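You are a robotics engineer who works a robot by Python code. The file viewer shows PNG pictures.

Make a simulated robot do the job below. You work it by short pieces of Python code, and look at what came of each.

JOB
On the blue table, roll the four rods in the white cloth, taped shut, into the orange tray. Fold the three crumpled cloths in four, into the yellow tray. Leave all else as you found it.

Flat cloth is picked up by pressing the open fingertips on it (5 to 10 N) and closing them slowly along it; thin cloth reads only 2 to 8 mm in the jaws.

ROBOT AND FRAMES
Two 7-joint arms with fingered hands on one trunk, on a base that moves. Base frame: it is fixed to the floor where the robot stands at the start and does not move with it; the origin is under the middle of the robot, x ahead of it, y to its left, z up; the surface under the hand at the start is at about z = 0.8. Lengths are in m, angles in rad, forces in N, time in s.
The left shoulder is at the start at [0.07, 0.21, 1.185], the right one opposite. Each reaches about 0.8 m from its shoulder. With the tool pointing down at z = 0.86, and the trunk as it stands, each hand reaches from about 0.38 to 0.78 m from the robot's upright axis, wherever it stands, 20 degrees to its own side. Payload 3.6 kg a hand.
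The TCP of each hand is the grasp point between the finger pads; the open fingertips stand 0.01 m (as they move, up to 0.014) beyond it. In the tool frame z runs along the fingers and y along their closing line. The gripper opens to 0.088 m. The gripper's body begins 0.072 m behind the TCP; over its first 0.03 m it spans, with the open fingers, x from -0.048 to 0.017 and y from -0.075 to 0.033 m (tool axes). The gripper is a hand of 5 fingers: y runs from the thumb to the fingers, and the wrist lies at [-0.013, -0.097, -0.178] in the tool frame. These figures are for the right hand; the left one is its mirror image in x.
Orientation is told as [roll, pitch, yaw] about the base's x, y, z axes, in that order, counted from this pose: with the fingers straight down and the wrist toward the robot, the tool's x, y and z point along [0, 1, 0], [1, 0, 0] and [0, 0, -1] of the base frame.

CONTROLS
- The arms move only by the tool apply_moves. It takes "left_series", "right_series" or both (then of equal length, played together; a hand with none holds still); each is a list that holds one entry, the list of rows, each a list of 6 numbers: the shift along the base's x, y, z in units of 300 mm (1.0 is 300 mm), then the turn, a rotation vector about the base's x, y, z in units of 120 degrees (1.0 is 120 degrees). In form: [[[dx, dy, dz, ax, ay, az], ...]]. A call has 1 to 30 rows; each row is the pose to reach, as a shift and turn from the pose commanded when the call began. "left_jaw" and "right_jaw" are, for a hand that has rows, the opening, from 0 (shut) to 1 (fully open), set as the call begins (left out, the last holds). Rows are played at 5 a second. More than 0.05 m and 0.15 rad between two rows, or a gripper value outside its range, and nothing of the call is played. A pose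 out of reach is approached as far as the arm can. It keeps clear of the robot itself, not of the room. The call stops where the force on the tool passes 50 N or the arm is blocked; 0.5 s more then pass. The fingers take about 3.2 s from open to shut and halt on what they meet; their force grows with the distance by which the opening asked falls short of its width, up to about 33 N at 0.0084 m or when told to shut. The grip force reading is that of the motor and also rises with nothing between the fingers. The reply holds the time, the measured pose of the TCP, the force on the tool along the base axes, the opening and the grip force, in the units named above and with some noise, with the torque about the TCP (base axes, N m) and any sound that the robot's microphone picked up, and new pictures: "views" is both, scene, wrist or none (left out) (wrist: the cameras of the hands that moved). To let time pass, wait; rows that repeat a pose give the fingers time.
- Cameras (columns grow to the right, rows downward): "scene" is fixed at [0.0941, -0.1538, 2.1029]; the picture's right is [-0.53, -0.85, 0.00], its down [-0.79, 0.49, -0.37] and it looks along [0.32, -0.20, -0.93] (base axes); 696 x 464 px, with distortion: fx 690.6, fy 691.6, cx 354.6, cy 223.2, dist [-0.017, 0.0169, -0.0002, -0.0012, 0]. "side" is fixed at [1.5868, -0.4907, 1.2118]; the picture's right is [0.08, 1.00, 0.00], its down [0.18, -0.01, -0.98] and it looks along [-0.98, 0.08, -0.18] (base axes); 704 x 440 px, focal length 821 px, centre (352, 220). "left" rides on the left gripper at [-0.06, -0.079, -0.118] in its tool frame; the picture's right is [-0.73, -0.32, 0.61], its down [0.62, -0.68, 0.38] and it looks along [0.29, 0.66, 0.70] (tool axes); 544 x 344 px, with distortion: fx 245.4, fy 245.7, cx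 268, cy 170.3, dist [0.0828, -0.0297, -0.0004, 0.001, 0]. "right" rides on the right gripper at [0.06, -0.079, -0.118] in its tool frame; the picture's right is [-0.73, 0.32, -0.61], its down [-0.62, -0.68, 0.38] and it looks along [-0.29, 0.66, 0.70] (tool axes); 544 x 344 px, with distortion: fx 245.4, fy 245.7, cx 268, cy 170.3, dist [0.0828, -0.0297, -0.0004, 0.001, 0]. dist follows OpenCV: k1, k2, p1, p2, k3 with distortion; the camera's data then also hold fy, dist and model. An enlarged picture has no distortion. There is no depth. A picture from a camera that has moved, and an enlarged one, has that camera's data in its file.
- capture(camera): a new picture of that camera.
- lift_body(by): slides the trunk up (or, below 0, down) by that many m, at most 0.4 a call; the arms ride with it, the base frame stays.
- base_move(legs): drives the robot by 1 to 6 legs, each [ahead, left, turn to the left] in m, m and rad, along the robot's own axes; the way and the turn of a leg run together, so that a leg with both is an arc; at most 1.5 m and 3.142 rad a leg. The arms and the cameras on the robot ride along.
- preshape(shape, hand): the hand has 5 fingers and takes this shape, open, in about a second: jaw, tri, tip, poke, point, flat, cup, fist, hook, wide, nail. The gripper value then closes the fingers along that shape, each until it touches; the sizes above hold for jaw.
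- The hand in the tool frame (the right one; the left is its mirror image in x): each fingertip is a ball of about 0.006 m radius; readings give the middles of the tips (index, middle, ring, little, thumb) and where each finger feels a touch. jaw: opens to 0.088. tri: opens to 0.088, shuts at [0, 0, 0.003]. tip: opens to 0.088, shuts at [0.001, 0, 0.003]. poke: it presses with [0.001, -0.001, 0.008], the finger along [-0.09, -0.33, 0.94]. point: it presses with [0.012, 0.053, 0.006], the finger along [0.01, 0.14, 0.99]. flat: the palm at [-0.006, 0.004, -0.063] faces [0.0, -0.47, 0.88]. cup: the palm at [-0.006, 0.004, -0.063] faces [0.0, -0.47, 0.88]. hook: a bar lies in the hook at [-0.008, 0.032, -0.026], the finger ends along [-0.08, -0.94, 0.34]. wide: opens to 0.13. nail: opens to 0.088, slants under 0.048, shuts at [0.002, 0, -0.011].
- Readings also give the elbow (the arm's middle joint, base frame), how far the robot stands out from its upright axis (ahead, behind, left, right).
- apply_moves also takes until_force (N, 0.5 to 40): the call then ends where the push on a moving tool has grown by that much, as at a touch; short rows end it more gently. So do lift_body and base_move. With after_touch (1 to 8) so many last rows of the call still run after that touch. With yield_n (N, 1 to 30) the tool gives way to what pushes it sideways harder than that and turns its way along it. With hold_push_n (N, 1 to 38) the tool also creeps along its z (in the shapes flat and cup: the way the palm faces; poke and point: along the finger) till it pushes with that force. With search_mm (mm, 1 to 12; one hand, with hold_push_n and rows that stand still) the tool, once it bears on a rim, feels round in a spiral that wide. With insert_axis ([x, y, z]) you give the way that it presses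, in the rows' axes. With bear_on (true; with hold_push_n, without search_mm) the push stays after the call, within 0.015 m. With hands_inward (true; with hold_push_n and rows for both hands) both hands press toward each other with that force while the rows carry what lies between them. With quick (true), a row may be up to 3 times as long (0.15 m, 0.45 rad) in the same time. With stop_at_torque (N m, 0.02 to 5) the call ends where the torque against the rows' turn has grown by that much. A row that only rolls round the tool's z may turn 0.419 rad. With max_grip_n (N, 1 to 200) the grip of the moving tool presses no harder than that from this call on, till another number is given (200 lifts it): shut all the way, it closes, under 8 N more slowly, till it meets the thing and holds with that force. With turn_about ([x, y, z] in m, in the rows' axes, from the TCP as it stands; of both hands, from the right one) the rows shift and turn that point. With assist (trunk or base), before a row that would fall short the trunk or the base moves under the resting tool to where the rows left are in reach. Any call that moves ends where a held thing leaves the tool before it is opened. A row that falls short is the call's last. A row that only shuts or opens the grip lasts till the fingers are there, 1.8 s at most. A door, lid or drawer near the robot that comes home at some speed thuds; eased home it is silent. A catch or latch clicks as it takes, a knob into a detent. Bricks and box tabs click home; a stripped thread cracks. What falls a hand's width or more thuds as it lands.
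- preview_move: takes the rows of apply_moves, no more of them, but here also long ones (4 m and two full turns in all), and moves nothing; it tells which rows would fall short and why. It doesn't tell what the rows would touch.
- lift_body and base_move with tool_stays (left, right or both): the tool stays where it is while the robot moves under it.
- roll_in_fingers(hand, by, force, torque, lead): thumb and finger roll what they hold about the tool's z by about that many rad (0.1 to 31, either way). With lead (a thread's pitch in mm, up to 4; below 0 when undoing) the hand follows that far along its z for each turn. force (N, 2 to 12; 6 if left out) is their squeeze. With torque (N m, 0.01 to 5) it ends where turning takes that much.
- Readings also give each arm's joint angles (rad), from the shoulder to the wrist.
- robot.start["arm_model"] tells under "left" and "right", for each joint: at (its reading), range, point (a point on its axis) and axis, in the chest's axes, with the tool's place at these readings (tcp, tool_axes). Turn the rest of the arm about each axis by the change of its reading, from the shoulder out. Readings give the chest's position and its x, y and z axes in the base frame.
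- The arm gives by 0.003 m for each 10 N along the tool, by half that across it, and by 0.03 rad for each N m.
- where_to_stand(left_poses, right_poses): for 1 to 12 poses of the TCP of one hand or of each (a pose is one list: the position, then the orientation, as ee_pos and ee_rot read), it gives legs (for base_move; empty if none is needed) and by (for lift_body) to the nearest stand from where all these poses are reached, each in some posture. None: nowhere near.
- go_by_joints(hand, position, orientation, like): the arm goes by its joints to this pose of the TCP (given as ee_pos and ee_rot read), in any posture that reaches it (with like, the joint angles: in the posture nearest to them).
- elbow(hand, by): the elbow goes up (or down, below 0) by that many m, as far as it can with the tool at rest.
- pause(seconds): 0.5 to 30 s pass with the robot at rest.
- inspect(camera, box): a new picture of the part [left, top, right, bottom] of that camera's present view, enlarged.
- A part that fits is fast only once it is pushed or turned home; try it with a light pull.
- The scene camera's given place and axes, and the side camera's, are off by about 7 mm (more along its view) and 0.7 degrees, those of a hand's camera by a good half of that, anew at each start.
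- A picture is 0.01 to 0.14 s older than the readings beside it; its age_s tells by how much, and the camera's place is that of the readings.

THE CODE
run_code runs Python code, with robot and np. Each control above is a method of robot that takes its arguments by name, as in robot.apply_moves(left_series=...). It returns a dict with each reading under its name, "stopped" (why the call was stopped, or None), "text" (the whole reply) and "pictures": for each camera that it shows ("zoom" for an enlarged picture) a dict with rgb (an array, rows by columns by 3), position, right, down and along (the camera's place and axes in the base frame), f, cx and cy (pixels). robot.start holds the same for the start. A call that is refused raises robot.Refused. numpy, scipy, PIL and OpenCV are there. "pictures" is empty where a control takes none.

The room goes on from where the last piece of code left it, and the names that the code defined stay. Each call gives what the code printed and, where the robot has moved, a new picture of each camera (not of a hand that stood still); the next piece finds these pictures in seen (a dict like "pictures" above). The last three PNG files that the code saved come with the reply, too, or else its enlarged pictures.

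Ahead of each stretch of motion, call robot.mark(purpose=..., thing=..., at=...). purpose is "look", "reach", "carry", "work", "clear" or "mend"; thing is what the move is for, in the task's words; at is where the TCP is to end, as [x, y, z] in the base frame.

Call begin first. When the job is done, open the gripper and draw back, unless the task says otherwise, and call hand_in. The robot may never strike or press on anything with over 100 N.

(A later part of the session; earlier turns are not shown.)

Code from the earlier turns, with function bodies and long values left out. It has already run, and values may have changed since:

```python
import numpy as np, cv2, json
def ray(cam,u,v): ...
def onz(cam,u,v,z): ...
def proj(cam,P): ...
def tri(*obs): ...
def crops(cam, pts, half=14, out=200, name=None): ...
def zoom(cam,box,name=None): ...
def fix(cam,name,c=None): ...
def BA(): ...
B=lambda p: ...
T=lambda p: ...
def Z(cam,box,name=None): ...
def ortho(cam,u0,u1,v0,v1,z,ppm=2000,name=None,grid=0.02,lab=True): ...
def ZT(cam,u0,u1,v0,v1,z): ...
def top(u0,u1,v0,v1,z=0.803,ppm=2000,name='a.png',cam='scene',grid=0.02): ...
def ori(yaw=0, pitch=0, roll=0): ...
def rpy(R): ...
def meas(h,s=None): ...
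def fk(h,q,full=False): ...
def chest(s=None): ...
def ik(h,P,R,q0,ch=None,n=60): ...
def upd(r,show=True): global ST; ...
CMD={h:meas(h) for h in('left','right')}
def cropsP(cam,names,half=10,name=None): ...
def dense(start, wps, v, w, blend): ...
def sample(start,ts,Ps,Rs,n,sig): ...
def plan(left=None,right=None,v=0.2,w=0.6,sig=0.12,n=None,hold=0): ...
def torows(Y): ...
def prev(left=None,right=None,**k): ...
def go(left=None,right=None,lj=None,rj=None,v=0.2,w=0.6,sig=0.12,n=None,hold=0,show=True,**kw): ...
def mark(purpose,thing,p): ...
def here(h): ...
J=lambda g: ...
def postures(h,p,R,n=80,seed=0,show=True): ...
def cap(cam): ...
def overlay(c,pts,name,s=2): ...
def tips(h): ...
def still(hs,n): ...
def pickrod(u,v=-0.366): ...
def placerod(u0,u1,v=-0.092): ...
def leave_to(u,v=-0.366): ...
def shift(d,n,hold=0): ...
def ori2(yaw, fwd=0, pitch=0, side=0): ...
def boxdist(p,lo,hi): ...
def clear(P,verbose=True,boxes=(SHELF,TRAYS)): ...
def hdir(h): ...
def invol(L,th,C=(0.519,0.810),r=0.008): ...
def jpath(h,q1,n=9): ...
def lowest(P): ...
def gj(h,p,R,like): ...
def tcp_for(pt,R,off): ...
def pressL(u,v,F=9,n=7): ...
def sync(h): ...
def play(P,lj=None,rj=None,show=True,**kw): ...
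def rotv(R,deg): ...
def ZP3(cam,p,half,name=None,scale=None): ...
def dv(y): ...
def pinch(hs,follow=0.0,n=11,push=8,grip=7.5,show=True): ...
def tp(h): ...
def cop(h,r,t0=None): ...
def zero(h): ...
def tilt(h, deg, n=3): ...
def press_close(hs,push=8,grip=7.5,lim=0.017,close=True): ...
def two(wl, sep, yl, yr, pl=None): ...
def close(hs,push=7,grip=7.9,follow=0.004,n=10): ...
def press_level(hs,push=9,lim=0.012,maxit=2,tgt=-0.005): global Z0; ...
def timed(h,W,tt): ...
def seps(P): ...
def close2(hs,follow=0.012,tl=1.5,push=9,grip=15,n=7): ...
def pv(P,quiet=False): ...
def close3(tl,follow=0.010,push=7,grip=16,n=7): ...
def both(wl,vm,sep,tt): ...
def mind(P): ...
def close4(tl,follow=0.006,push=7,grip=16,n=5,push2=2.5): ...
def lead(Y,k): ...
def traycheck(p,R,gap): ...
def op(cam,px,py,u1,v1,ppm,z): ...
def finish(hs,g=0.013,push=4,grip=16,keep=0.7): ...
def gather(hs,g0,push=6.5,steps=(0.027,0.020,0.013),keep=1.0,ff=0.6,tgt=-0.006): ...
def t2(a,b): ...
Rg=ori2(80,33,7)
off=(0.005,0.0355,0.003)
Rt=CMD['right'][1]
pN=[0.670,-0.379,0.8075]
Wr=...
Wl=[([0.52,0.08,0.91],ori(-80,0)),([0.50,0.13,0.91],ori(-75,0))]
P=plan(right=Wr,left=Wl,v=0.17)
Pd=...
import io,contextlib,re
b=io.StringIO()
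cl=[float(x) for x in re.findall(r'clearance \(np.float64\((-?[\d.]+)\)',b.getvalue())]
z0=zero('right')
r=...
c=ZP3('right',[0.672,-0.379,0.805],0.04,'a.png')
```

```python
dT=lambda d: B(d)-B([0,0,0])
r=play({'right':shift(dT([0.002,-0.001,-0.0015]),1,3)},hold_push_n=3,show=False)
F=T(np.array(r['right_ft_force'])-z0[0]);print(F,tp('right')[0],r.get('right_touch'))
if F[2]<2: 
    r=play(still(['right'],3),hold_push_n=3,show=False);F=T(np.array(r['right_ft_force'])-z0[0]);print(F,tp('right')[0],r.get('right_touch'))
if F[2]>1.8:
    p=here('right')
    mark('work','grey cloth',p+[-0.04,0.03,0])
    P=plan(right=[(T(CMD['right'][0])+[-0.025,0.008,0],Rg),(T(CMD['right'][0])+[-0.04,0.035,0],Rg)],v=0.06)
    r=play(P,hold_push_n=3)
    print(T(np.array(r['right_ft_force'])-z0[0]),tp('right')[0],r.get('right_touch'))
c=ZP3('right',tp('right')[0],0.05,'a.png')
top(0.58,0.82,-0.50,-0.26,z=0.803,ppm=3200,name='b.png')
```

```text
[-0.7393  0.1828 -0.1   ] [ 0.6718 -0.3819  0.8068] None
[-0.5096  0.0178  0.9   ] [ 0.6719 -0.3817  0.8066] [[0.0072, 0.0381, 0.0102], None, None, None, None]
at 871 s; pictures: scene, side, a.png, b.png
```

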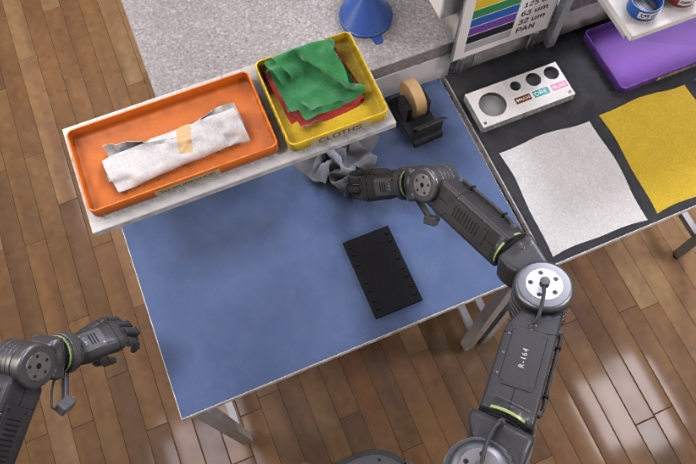

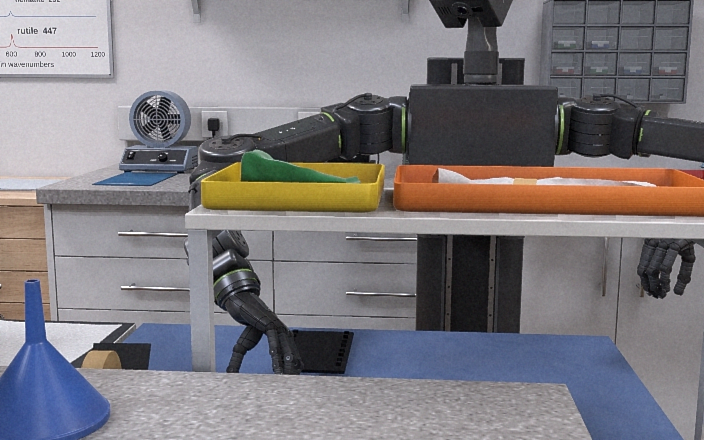

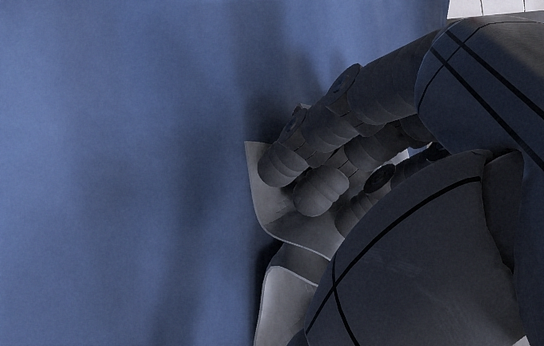

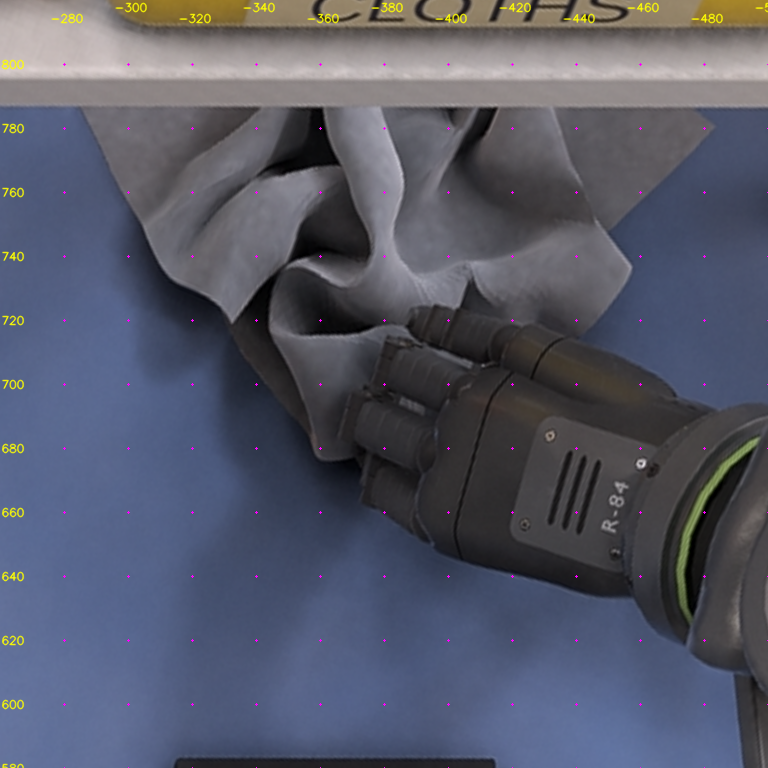

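```python
p=T(CMD['right'][0])
mark('work','grey cloth',p+[-0.04,0.035,0])
P=plan(right=[(p+[-0.025,0.008,-0.0005],Rg),(p+[-0.04,0.035,-0.0005],Rg)],v=0.06)
P={'right':lead(P['right'],2)}
r=play(P,hold_push_n=4)
print(T(np.array(r['right_ft_force'])-z0[0]),tp('right')[0],r.get('right_touch'))
c=ZP3('right',tp('right')[0],0.05,'a.png')
top(0.58,0.82,-0.50,-0.26,z=0.803,ppm=3200,name='b.png')
```

```text
t=873.2 stop=None
  l [0.4991 0.1291 0.9107] ypr [-75.2  -0.2   0.3] F [-0.9 -0.5 -0.5] gap 0.0247 grip 0.2
  r [ 0.6349 -0.3868  0.8106] ypr [ 76.7  -0.6 -33. ] F [ 5.7 -9.5 20. ] gap 0.0570 grip 0.0
   ['right_touch: [[0.0054, 0.032, 0.0093], -, -, -, -]']
[ 6.2543 -9.7162 19.4   ] [ 0.6425 -0.358   0.8068] [[0.0054, 0.032, 0.0093], None, None, None, None]
at 873 s; pictures: scene, right, side, a.png, b.png
```

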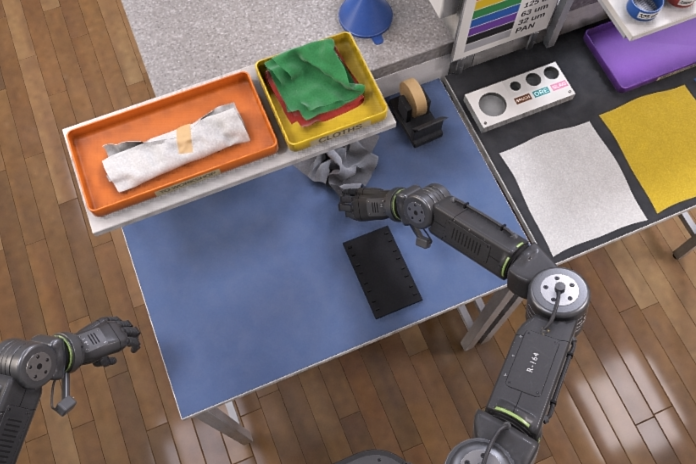

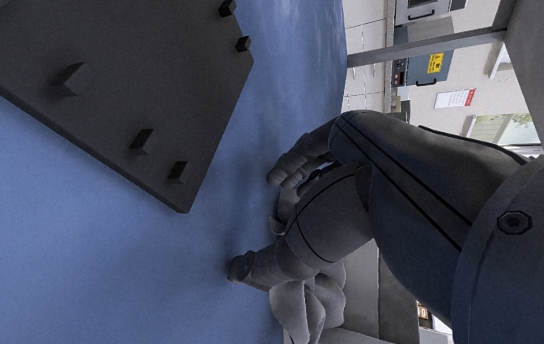

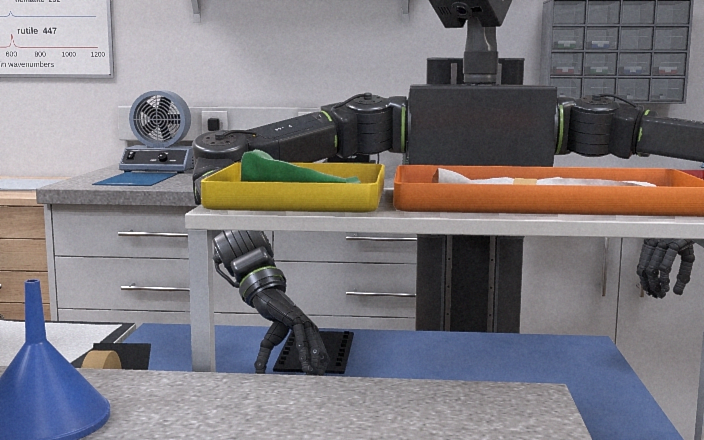

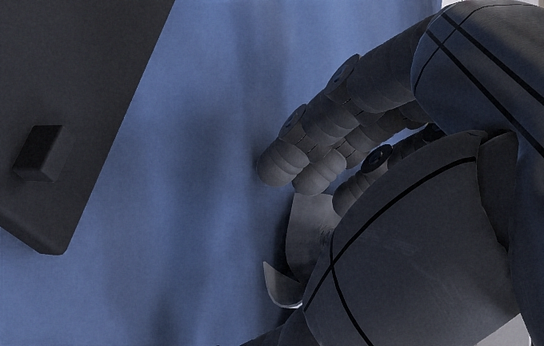

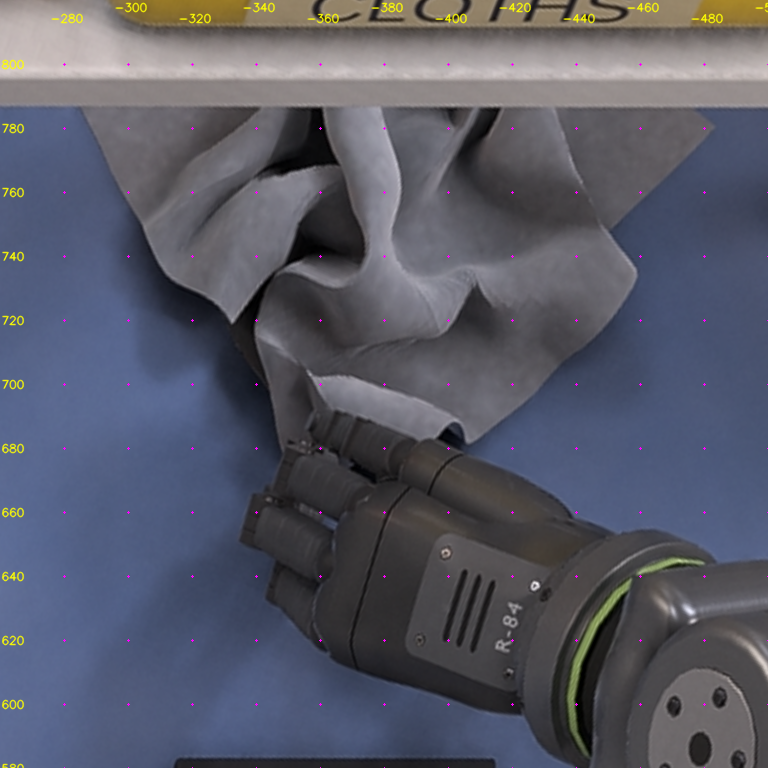

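```python
p=here('right')
CMD['right']=(CMD['right'][0],CMD['right'][1])
P=plan(right=[(p+[-0.002,0,0.022],Rg,0.06),([0.612,-0.385,0.852],ori2(70,26,2),0.08)],v=0.1)
if pv(P) or True:
    mark('mend','grey cloth',[0.612,-0.385,0.852])
    play(P)
    print(tp('right'))
    cr=ZP3('right',[0.675,-0.385,0.81],0.05,'a.png')
    cs=top(0.62,0.76,-0.46,-0.32,z=0.803,ppm=5500,name='b.png')
    ZP3('left',[0.69,-0.385,0.81],0.07,'c.png')
```

```text
['every row is in reach'] 6
right shelf clearance (np.float64(0.092), 2, 0) ik err 0.0002 q [ 1.35  1.07 -1.59  1.49  1.99 -0.58 -1.25] elbow [ 0.2453 -0.5657  1.0723]
right table clearance (np.float64(0.007), 0, 5)
t=875.0 stop=None
  l [0.4999 0.13   0.9103] ypr [-75.2  -0.2   0.2] F [-0.6 -0.8 -0.2] gap 0.0247 grip 0.0
  r [ 0.6072 -0.3818  0.8467] ypr [ 70.6  -6.8 -24.3] F [-0.   0.9 -0.4] gap 0.0597 grip 0.0
[[ 0.6158 -0.3468  0.8454]
 [ 0.6284 -0.3508  0.8513]
 [ 0.6395 -0.3564  0.8608]
 [ 0.6454 -0.3584  0.8753]
 [ 0.5959 -0.4165  0.8394]]
at 875 s; pictures: scene, right, side, a.png, b.png, c.png
```

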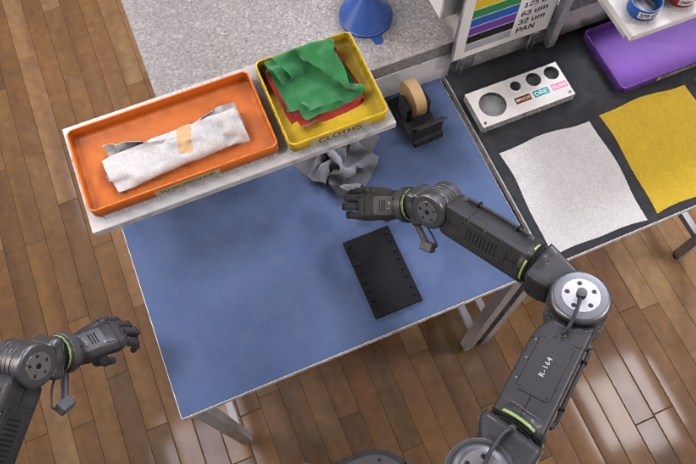

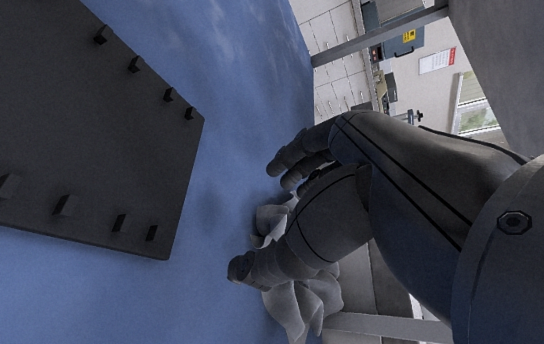

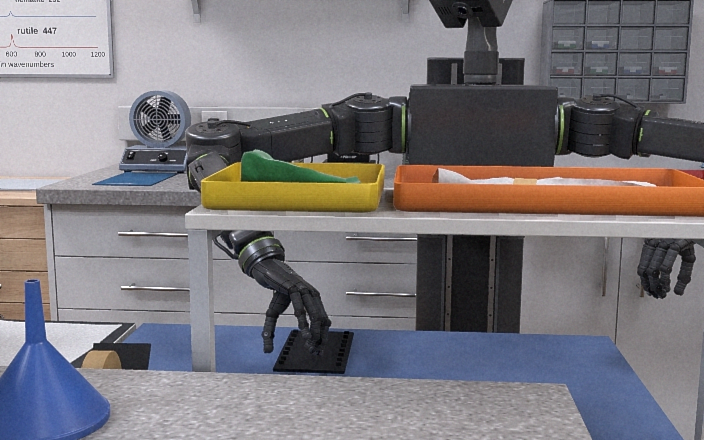

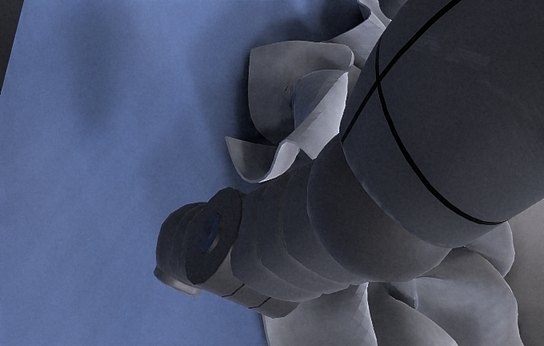

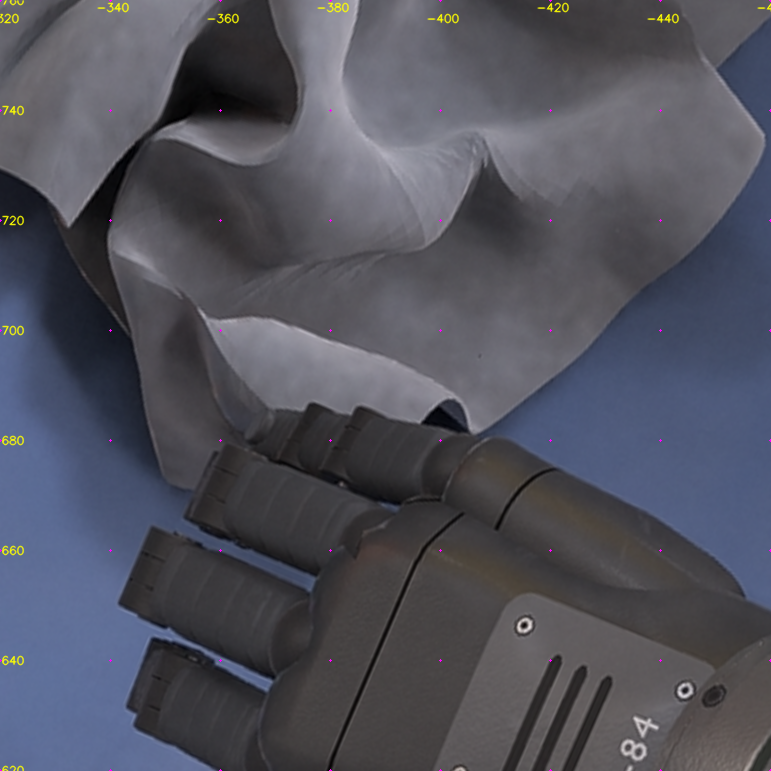

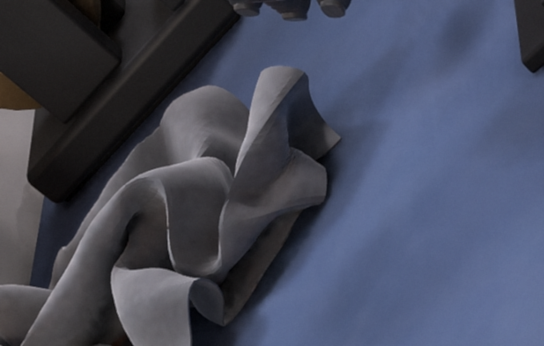

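```python
Rg=ori2(80,25,3)
pc=np.array([0.673,-0.372,0.8105])
for n,o in [('index',[0.005,0.0375,0.003]),('thumb',[0,-0.038,0.002]),('mid',[-0.009,0.038,0.003]),('cam',[0.06,-0.079,-0.118])]: print(n,T(B(pc)+Rg@np.array(o)))
P=plan(right=[([0.648,-0.372,0.830],Rg,0.08),(pc+[-0.006,0,0.003],Rg,0.06),(pc+[0,0,0.001],Rg,0.03)],v=0.1)
if pv(P):
    mark('reach','grey cloth',pc)
    play(P,rj=J(0.064))
    print(tp('right'))
    cr=ZP3('right',[0.675,-0.375,0.81],0.05,'a.png')
    ZP3('left',[0.68,-0.37,0.82],0.07,'c.png')
```

```text
index [ 0.6765 -0.3344  0.8067]
thumb [ 0.667  -0.4095  0.8077]
mid [ 0.6891 -0.3363  0.8125]
cam [ 0.5565 -0.4332  0.8907]
['every row is in reach'] 8
right shelf clearance (np.float64(0.048), 7, 0) ik err 0.0001 q [ 1.28  0.76 -1.49  1.    2.1  -0.79 -1.61] elbow [ 0.3112 -0.5008  1.0426]
right table clearance (np.float64(0.01), 7, 5)
t=877.0 stop=None
  l [0.4999 0.1302 0.9101] ypr [-75.1  -0.2   0.2] F [-0.6 -0.5 -0.1] gap 0.0247 grip 0.0
  r [ 0.6732 -0.3713  0.8115] ypr [ 79.3  -1.3 -24.2] F [-0.6  0.1  0.3] gap 0.0636 grip 0.1
[[ 0.6773 -0.3332  0.807 ]
 [ 0.6904 -0.3357  0.8122]
 [ 0.7025 -0.3386  0.8218]
 [ 0.7077 -0.3378  0.8379]
 [ 0.6673 -0.4094  0.8081]]
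at 877 s; pictures: scene, right, side, a.png, c.png
```

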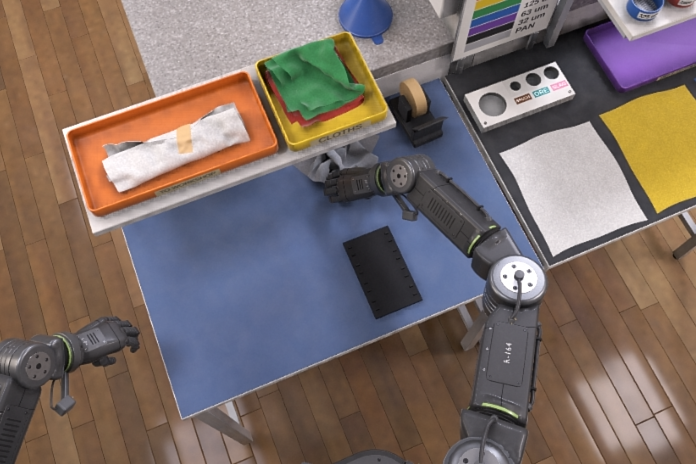

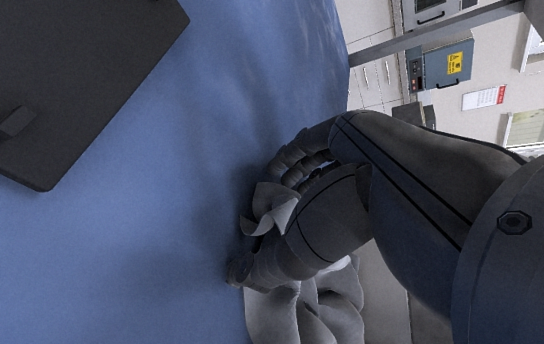

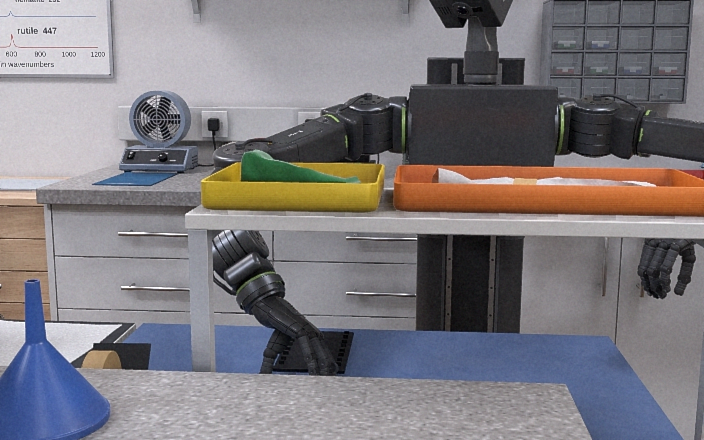

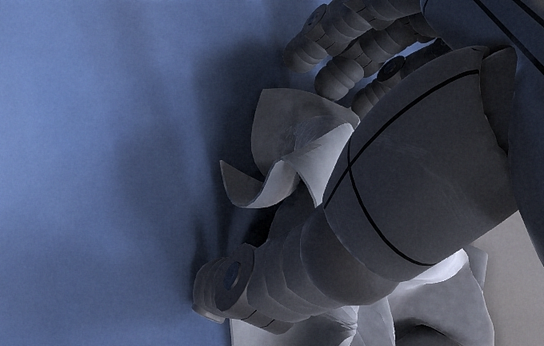

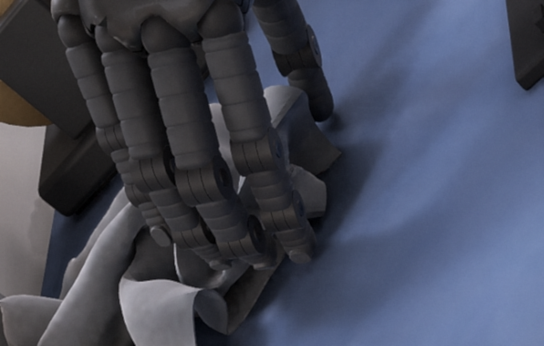

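```python
mark('reach','grey cloth',pc+[0.002,0,0.004])
r=play({'right':shift(dT([0.002,0,0.003]),3,9)},rj=0,max_grip_n=12)
print(tp('right'),r.get('right_touch'))
cr=ZP3('right',[0.675,-0.375,0.81],0.05,'a.png')
ZP3('left',[0.68,-0.37,0.82],0.07,'c.png')
```

```text
t=879.9 stop=None
  l [0.4999 0.1302 0.91  ] ypr [-75.1  -0.3   0.2] F [-0.4 -0.6 -0.1] gap 0.0247 grip 0.1
  r [ 0.6747 -0.3716  0.814 ] ypr [ 79.3  -1.3 -24.3] F [-1.1  0.5  0.2] gap 0.0000 grip 12.1
[[ 0.6717 -0.3676  0.8081]
 [ 0.6848 -0.3737  0.8138]
 [ 0.6946 -0.3769  0.823 ]
 [ 0.7036 -0.3772  0.8381]
 [ 0.6749 -0.3795  0.8097]] None
at 880 s; pictures: scene, right, side, a.png, c.png
```

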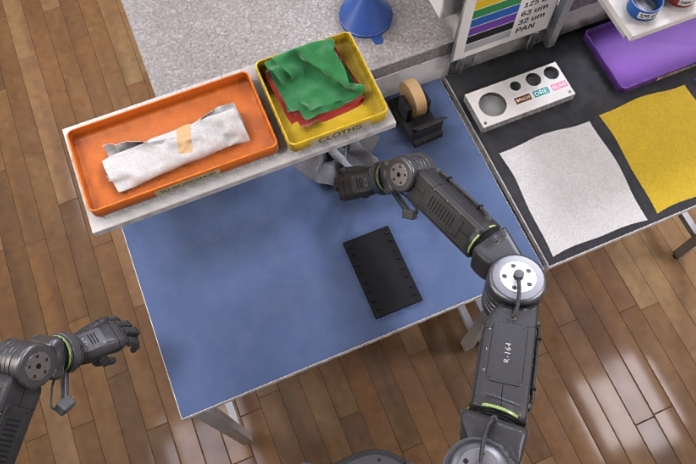

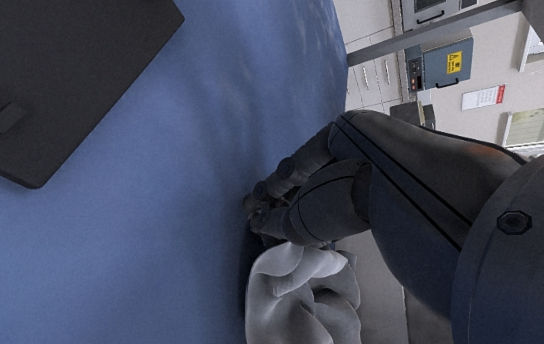

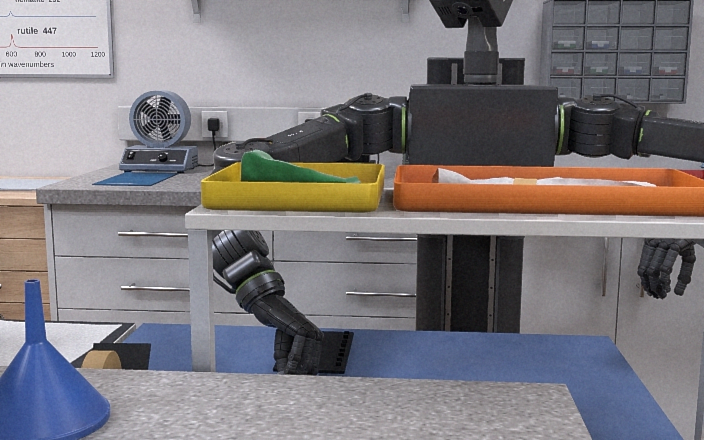

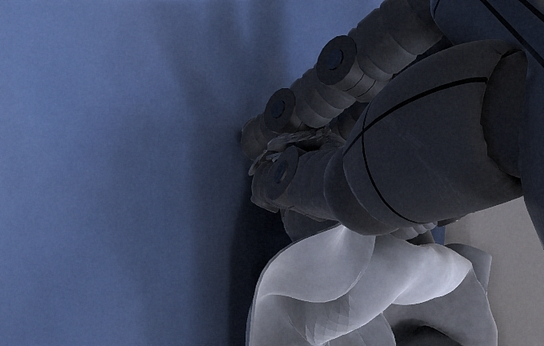

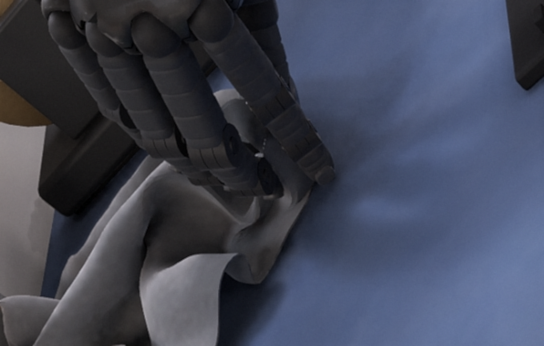

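```python
W=[([0.645,-0.36,0.832],Rg,0.08),([0.628,-0.29,0.834],ori2(80,22,3)),([0.622,-0.14,0.83],ori2(82,18,3))]
P=plan(right=W,v=0.12)
if pv(P):
    mark('work','grey cloth',W[-1][0])
    play(P)
    top(0.46,0.86,-0.48,-0.02,z=0.803,ppm=2000,name='a.png')
    ZP3('left',[0.68,-0.24,0.81],0.16,'b.png')
    ZP3('side',[0.68,-0.24,0.83],0.13,'c.png')
```

```text
['every row is in reach'] 14
right shelf clearance (np.float64(0.045), 0, 0) ik err 0.0001 q [ 1.45  0.48 -1.73  1.34  1.69 -0.65 -0.75] elbow [ 0.3617 -0.4267  1.0721]
right table clearance (np.float64(0.015), 0, 5)
t=883.5 stop=None
  l [0.5    0.1308 0.9101] ypr [-75.1  -0.3   0.2] F [-0.1 -0.4 -0.1] gap 0.0247 grip 0.0
  r [ 0.6227 -0.1391  0.8296] ypr [ 81.2   0.4 -17.7] F [-0.1  0.3  0.2] gap 0.0000 grip 12.2
at 884 s; pictures: scene, right, side, a.png, b.png, c.png
```

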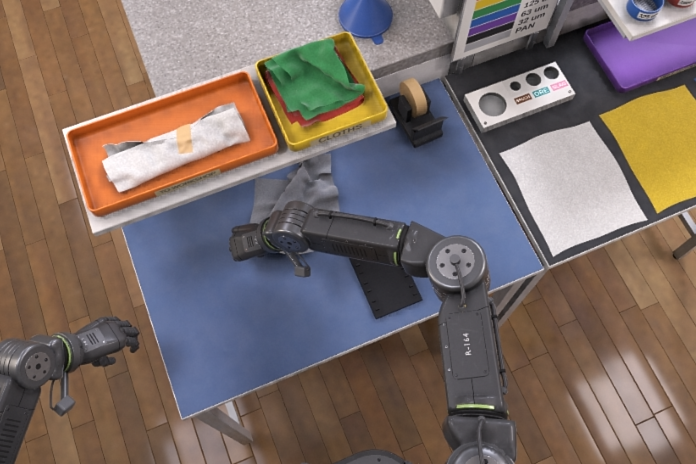

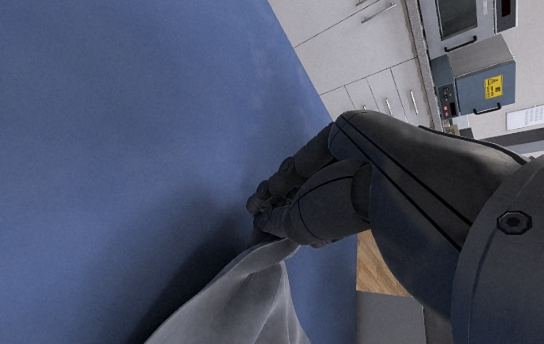

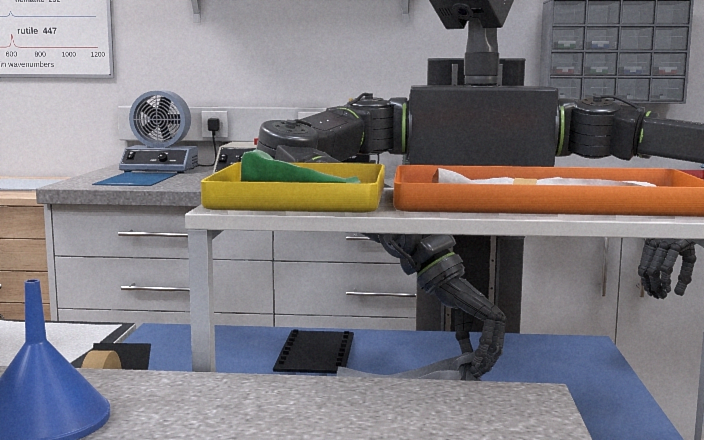

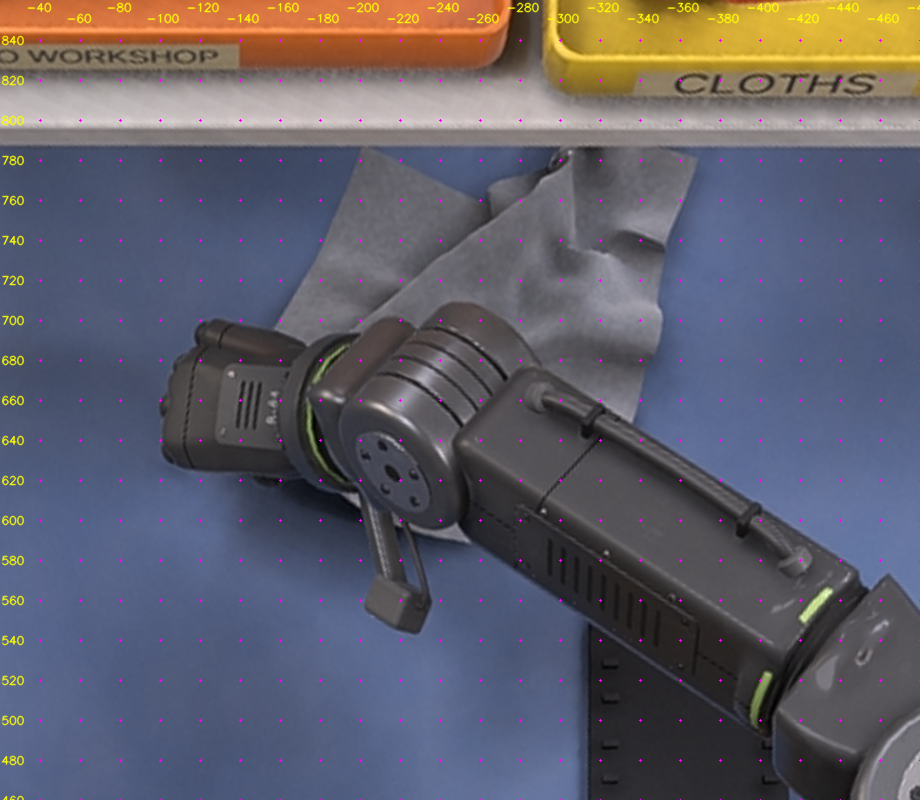

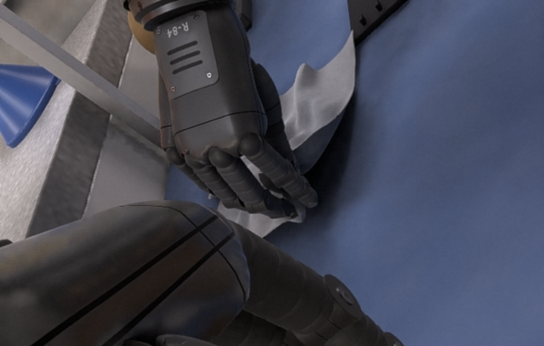

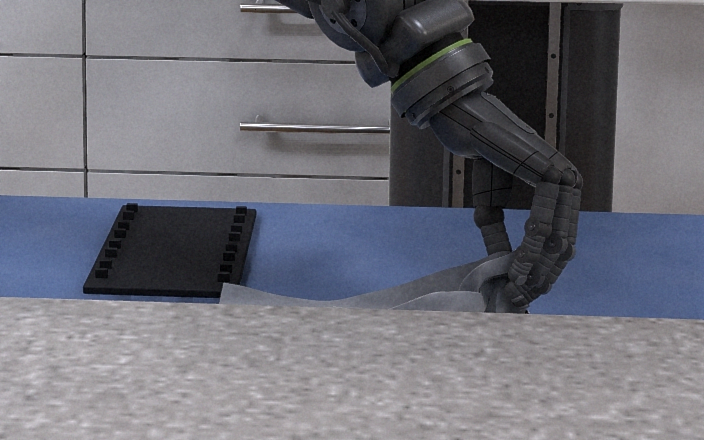

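```python
W=[([0.612,-0.085,0.829],ori2(82,15,3)),([0.565,-0.005,0.824],ori2(82,8,2)),([0.558,0.004,0.8165],ori2(82,6,2),0.05)]
P=plan(right=W,v=0.11)
if pv(P):
    mark('work','grey cloth',W[-1][0])
    play(P)
    top(0.42,0.82,-0.38,0.08,z=0.803,ppm=2000,name='a.png')
    ZP3('left',[0.58,-0.04,0.81],0.12,'b.png')
    ZP3('side',[0.58,-0.12,0.83],0.13,'c.png')
```

```text
['every row is in reach'] 10
right shelf clearance (np.float64(0.051), 0, 0) ik err 0.0002 q [ 1.48  0.14 -1.81  1.23  1.75 -0.68 -0.47] elbow [ 0.3852 -0.3242  1.0742]
right table clearance (np.float64(0.012), 9, 5)
t=886.4 stop=None
  l [0.5    0.131  0.9098] ypr [-75.1  -0.3   0.2] F [-0.4 -0.6 -0.3] gap 0.0247 grip 0.2
  r [0.5572 0.0041 0.8166] ypr [81.4  1.3 -5.6] F [ 0.4 -0.4  0.2] gap 0.0000 grip 12.0
at 886 s; pictures: scene, right, side, a.png, b.png, c.png
```

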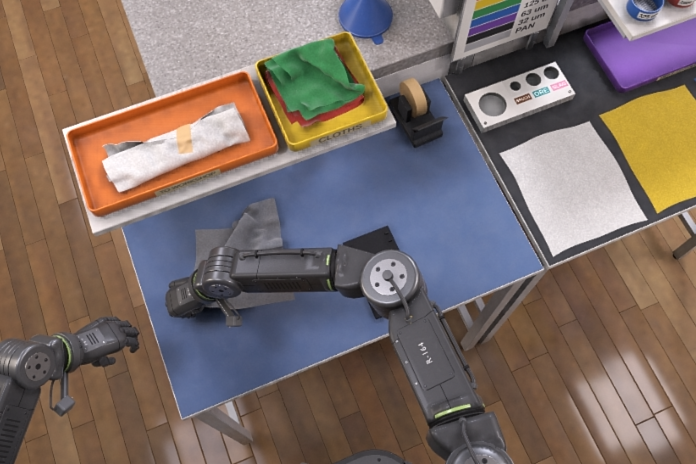

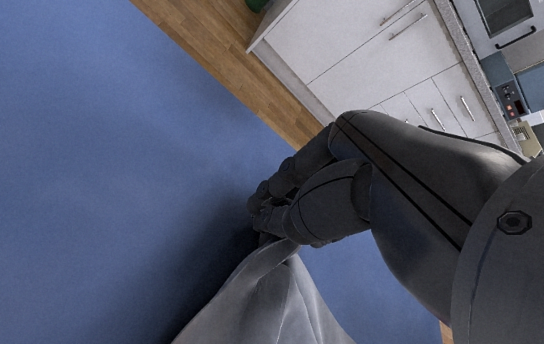

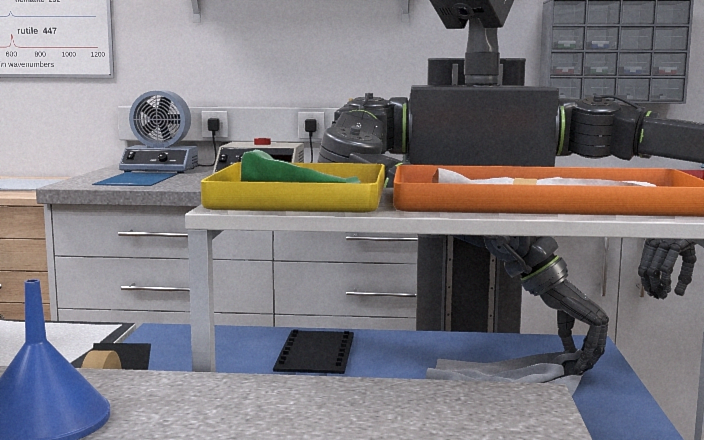

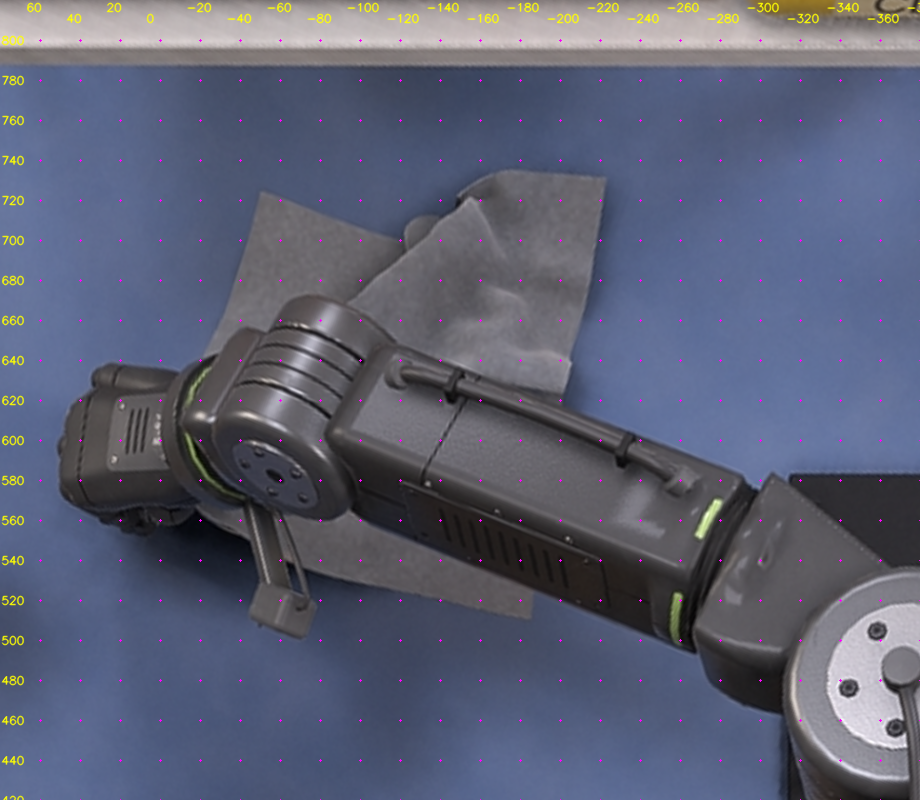

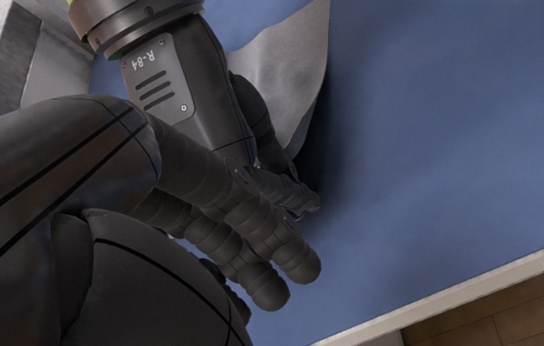

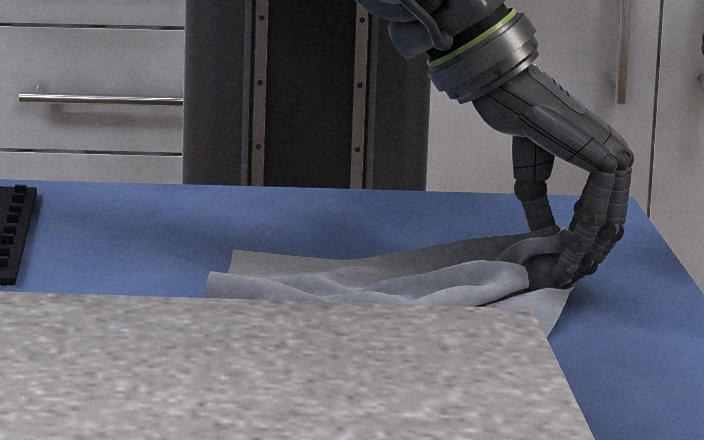

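```python
W=[([0.558,0.004,0.85],ori2(82,6,2),0.07),([0.53,-0.08,0.885],ori2(80,3,0)),([0.48,-0.20,0.875],ori(76,0))]
P=plan(right=W,v=0.15);P={'right':lead(P['right'],4)}
if pv(P):
    mark('clear','grey cloth',W[-1][0])
    play(P,rj=J(0.04))
    cs=top(0.44,0.78,-0.26,0.08,z=0.803,ppm=2400,name='a.png')
    cl_=ZP3('left',[0.57,-0.01,0.81],0.07,'b.png')
    cr=ZP3('right',[0.57,-0.02,0.81],0.07,'c.png')
```

```text
['every row is in reach'] 16
right shelf clearance (np.float64(0.071), 6, 0) ik err 0.0002 q [ 1.61  0.88 -1.79  1.91  1.78 -0.77 -0.43] elbow [ 0.2969 -0.5266  1.1105]
right table clearance (np.float64(0.012), 3, 5)
t=891.2 stop=None
  l [0.4999 0.1303 0.91  ] ypr [-75.2  -0.3   0.2] F [-0.8 -0.7 -0.5] gap 0.0247 grip 0.1
  r [ 0.4789 -0.2011  0.8751] ypr [75.8  0.4  0.2] F [-0.   0.8 -0.2] gap 0.0393 grip 0.2
at 891 s; pictures: scene, right, side, a.png, b.png, c.png
```

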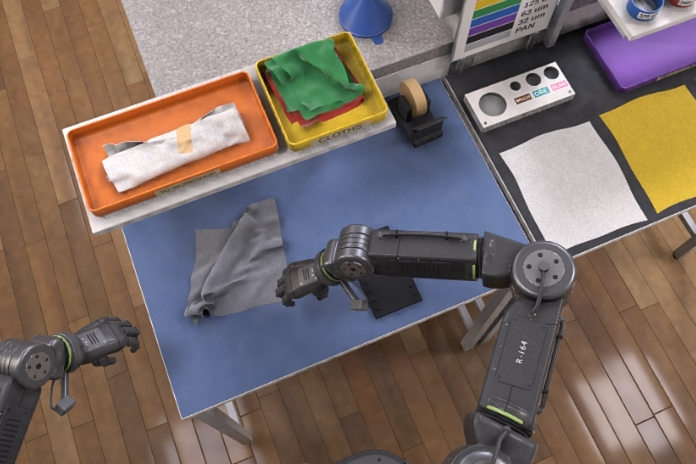

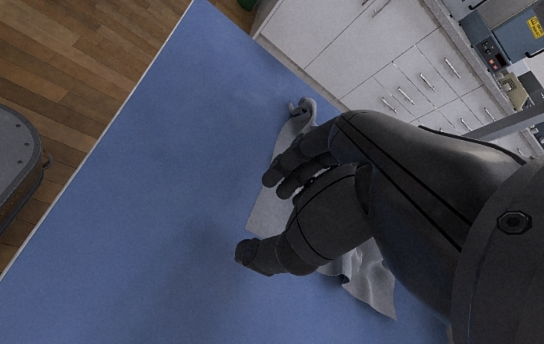

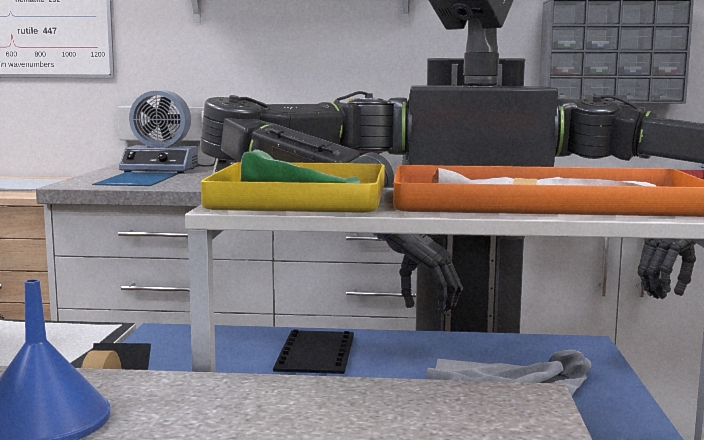

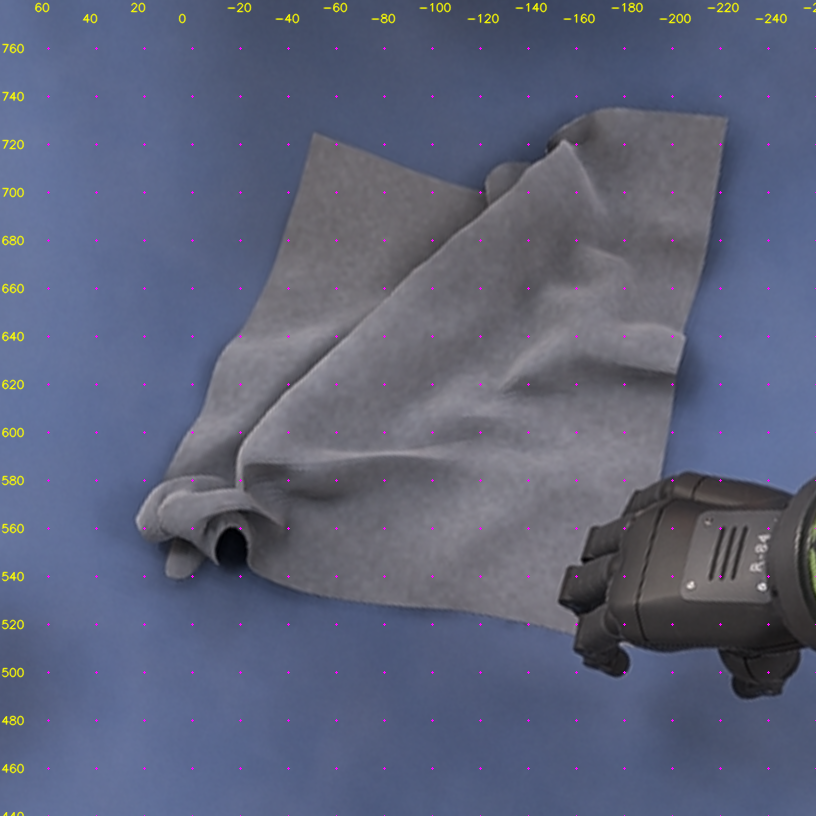

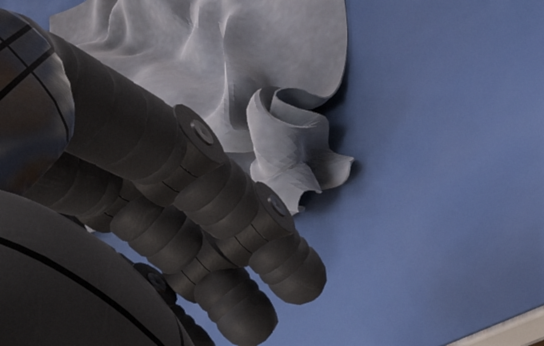

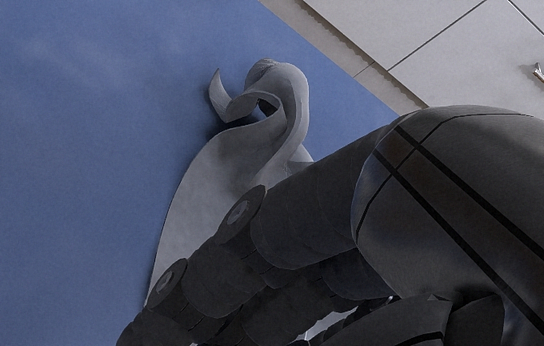

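```python
cs=ZP3('scene',[0.555,0.0,0.81],0.045,'a.png')
cl_=ZP3('left',[0.555,0.0,0.81],0.03,'b.png')
cr=ZP3('right',[0.555,0.0,0.81],0.03,'c.png')
print(cs['rgb'].shape,cl_['rgb'].shape,cr['rgb'].shape,T(cl_['position']),T(cr['position']))
```

```text
(460, 696, 3) (346, 544, 3) (346, 544, 3) [0.4235 0.1896 1.0215] [ 0.4009 -0.264   0.9954]
at 891 s; pictures: a.png, b.png, c.png
```

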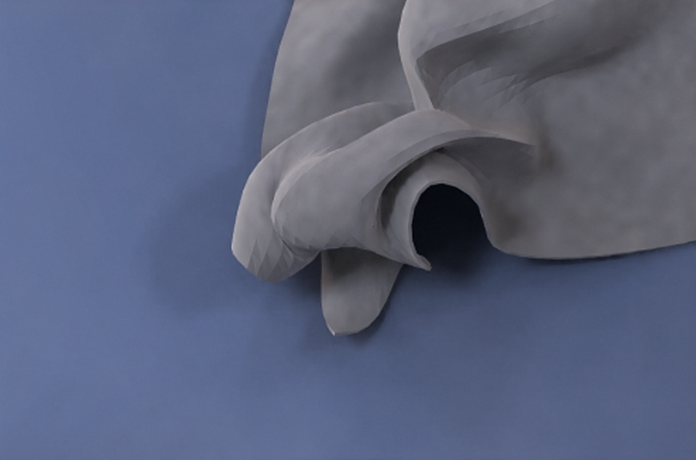

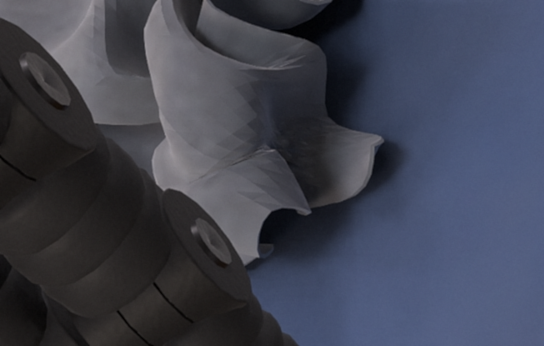

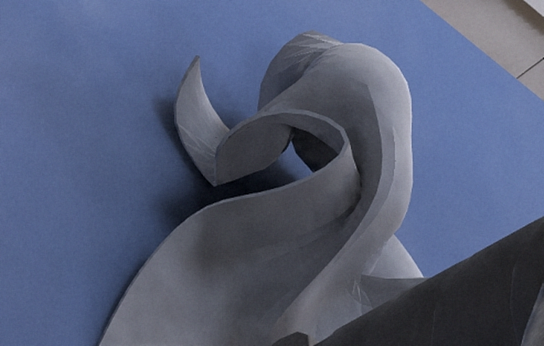

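```python
for n,o in [('tip',[(cs,333,334),(cl_,383,140),(cr,197,56)]),('root R',[(cs,428,268),(cr,216,184),(cl_,326,112)]),('loop top',[(cs,440,183),(cr,325,118)]),('lobe L',[(cs,280,282),(cl_,311,211)]),('lobe L2',[(cs,232,247),(cl_,270,215)]),('flapL root',[(cs,321,262),(cl_,312,207)])]:
    p,e=tri(*o);print(n,T(p),e)
p,e=tri((cl_,383,140),(cr,197,56));print(T(p),e)
ortho(cl_,0.52,0.59,-0.035,0.035,0.803,10000,'a.png',0.01)
ortho(cr,0.52,0.59,-0.035,0.035,0.803,10000,'b.png',0.01)
ortho(cs,0.52,0.59,-0.035,0.035,0.803,10000,'c.png',0.01)
```

```text
tip [0.5334 0.0083 0.8136] [0.0029, 0.0024, 0.0005]
root R [ 0.5438 -0.0102  0.8076] [0.001, 0.0007, 0.0007]
loop top [ 0.545 -0.02   0.837] [0.0039, 0.0039]
lobe L [0.5481 0.0147 0.8145] [0.0016, 0.0016]
lobe L2 [0.5527 0.0192 0.824 ] [0.0038, 0.0038]
flapL root [0.5519 0.0073 0.8065] [0.0011, 0.0011]
[0.5319 0.0075 0.8133] [0.0008, 0.0008]
at 891 s; pictures: a.png, b.png, c.png
```

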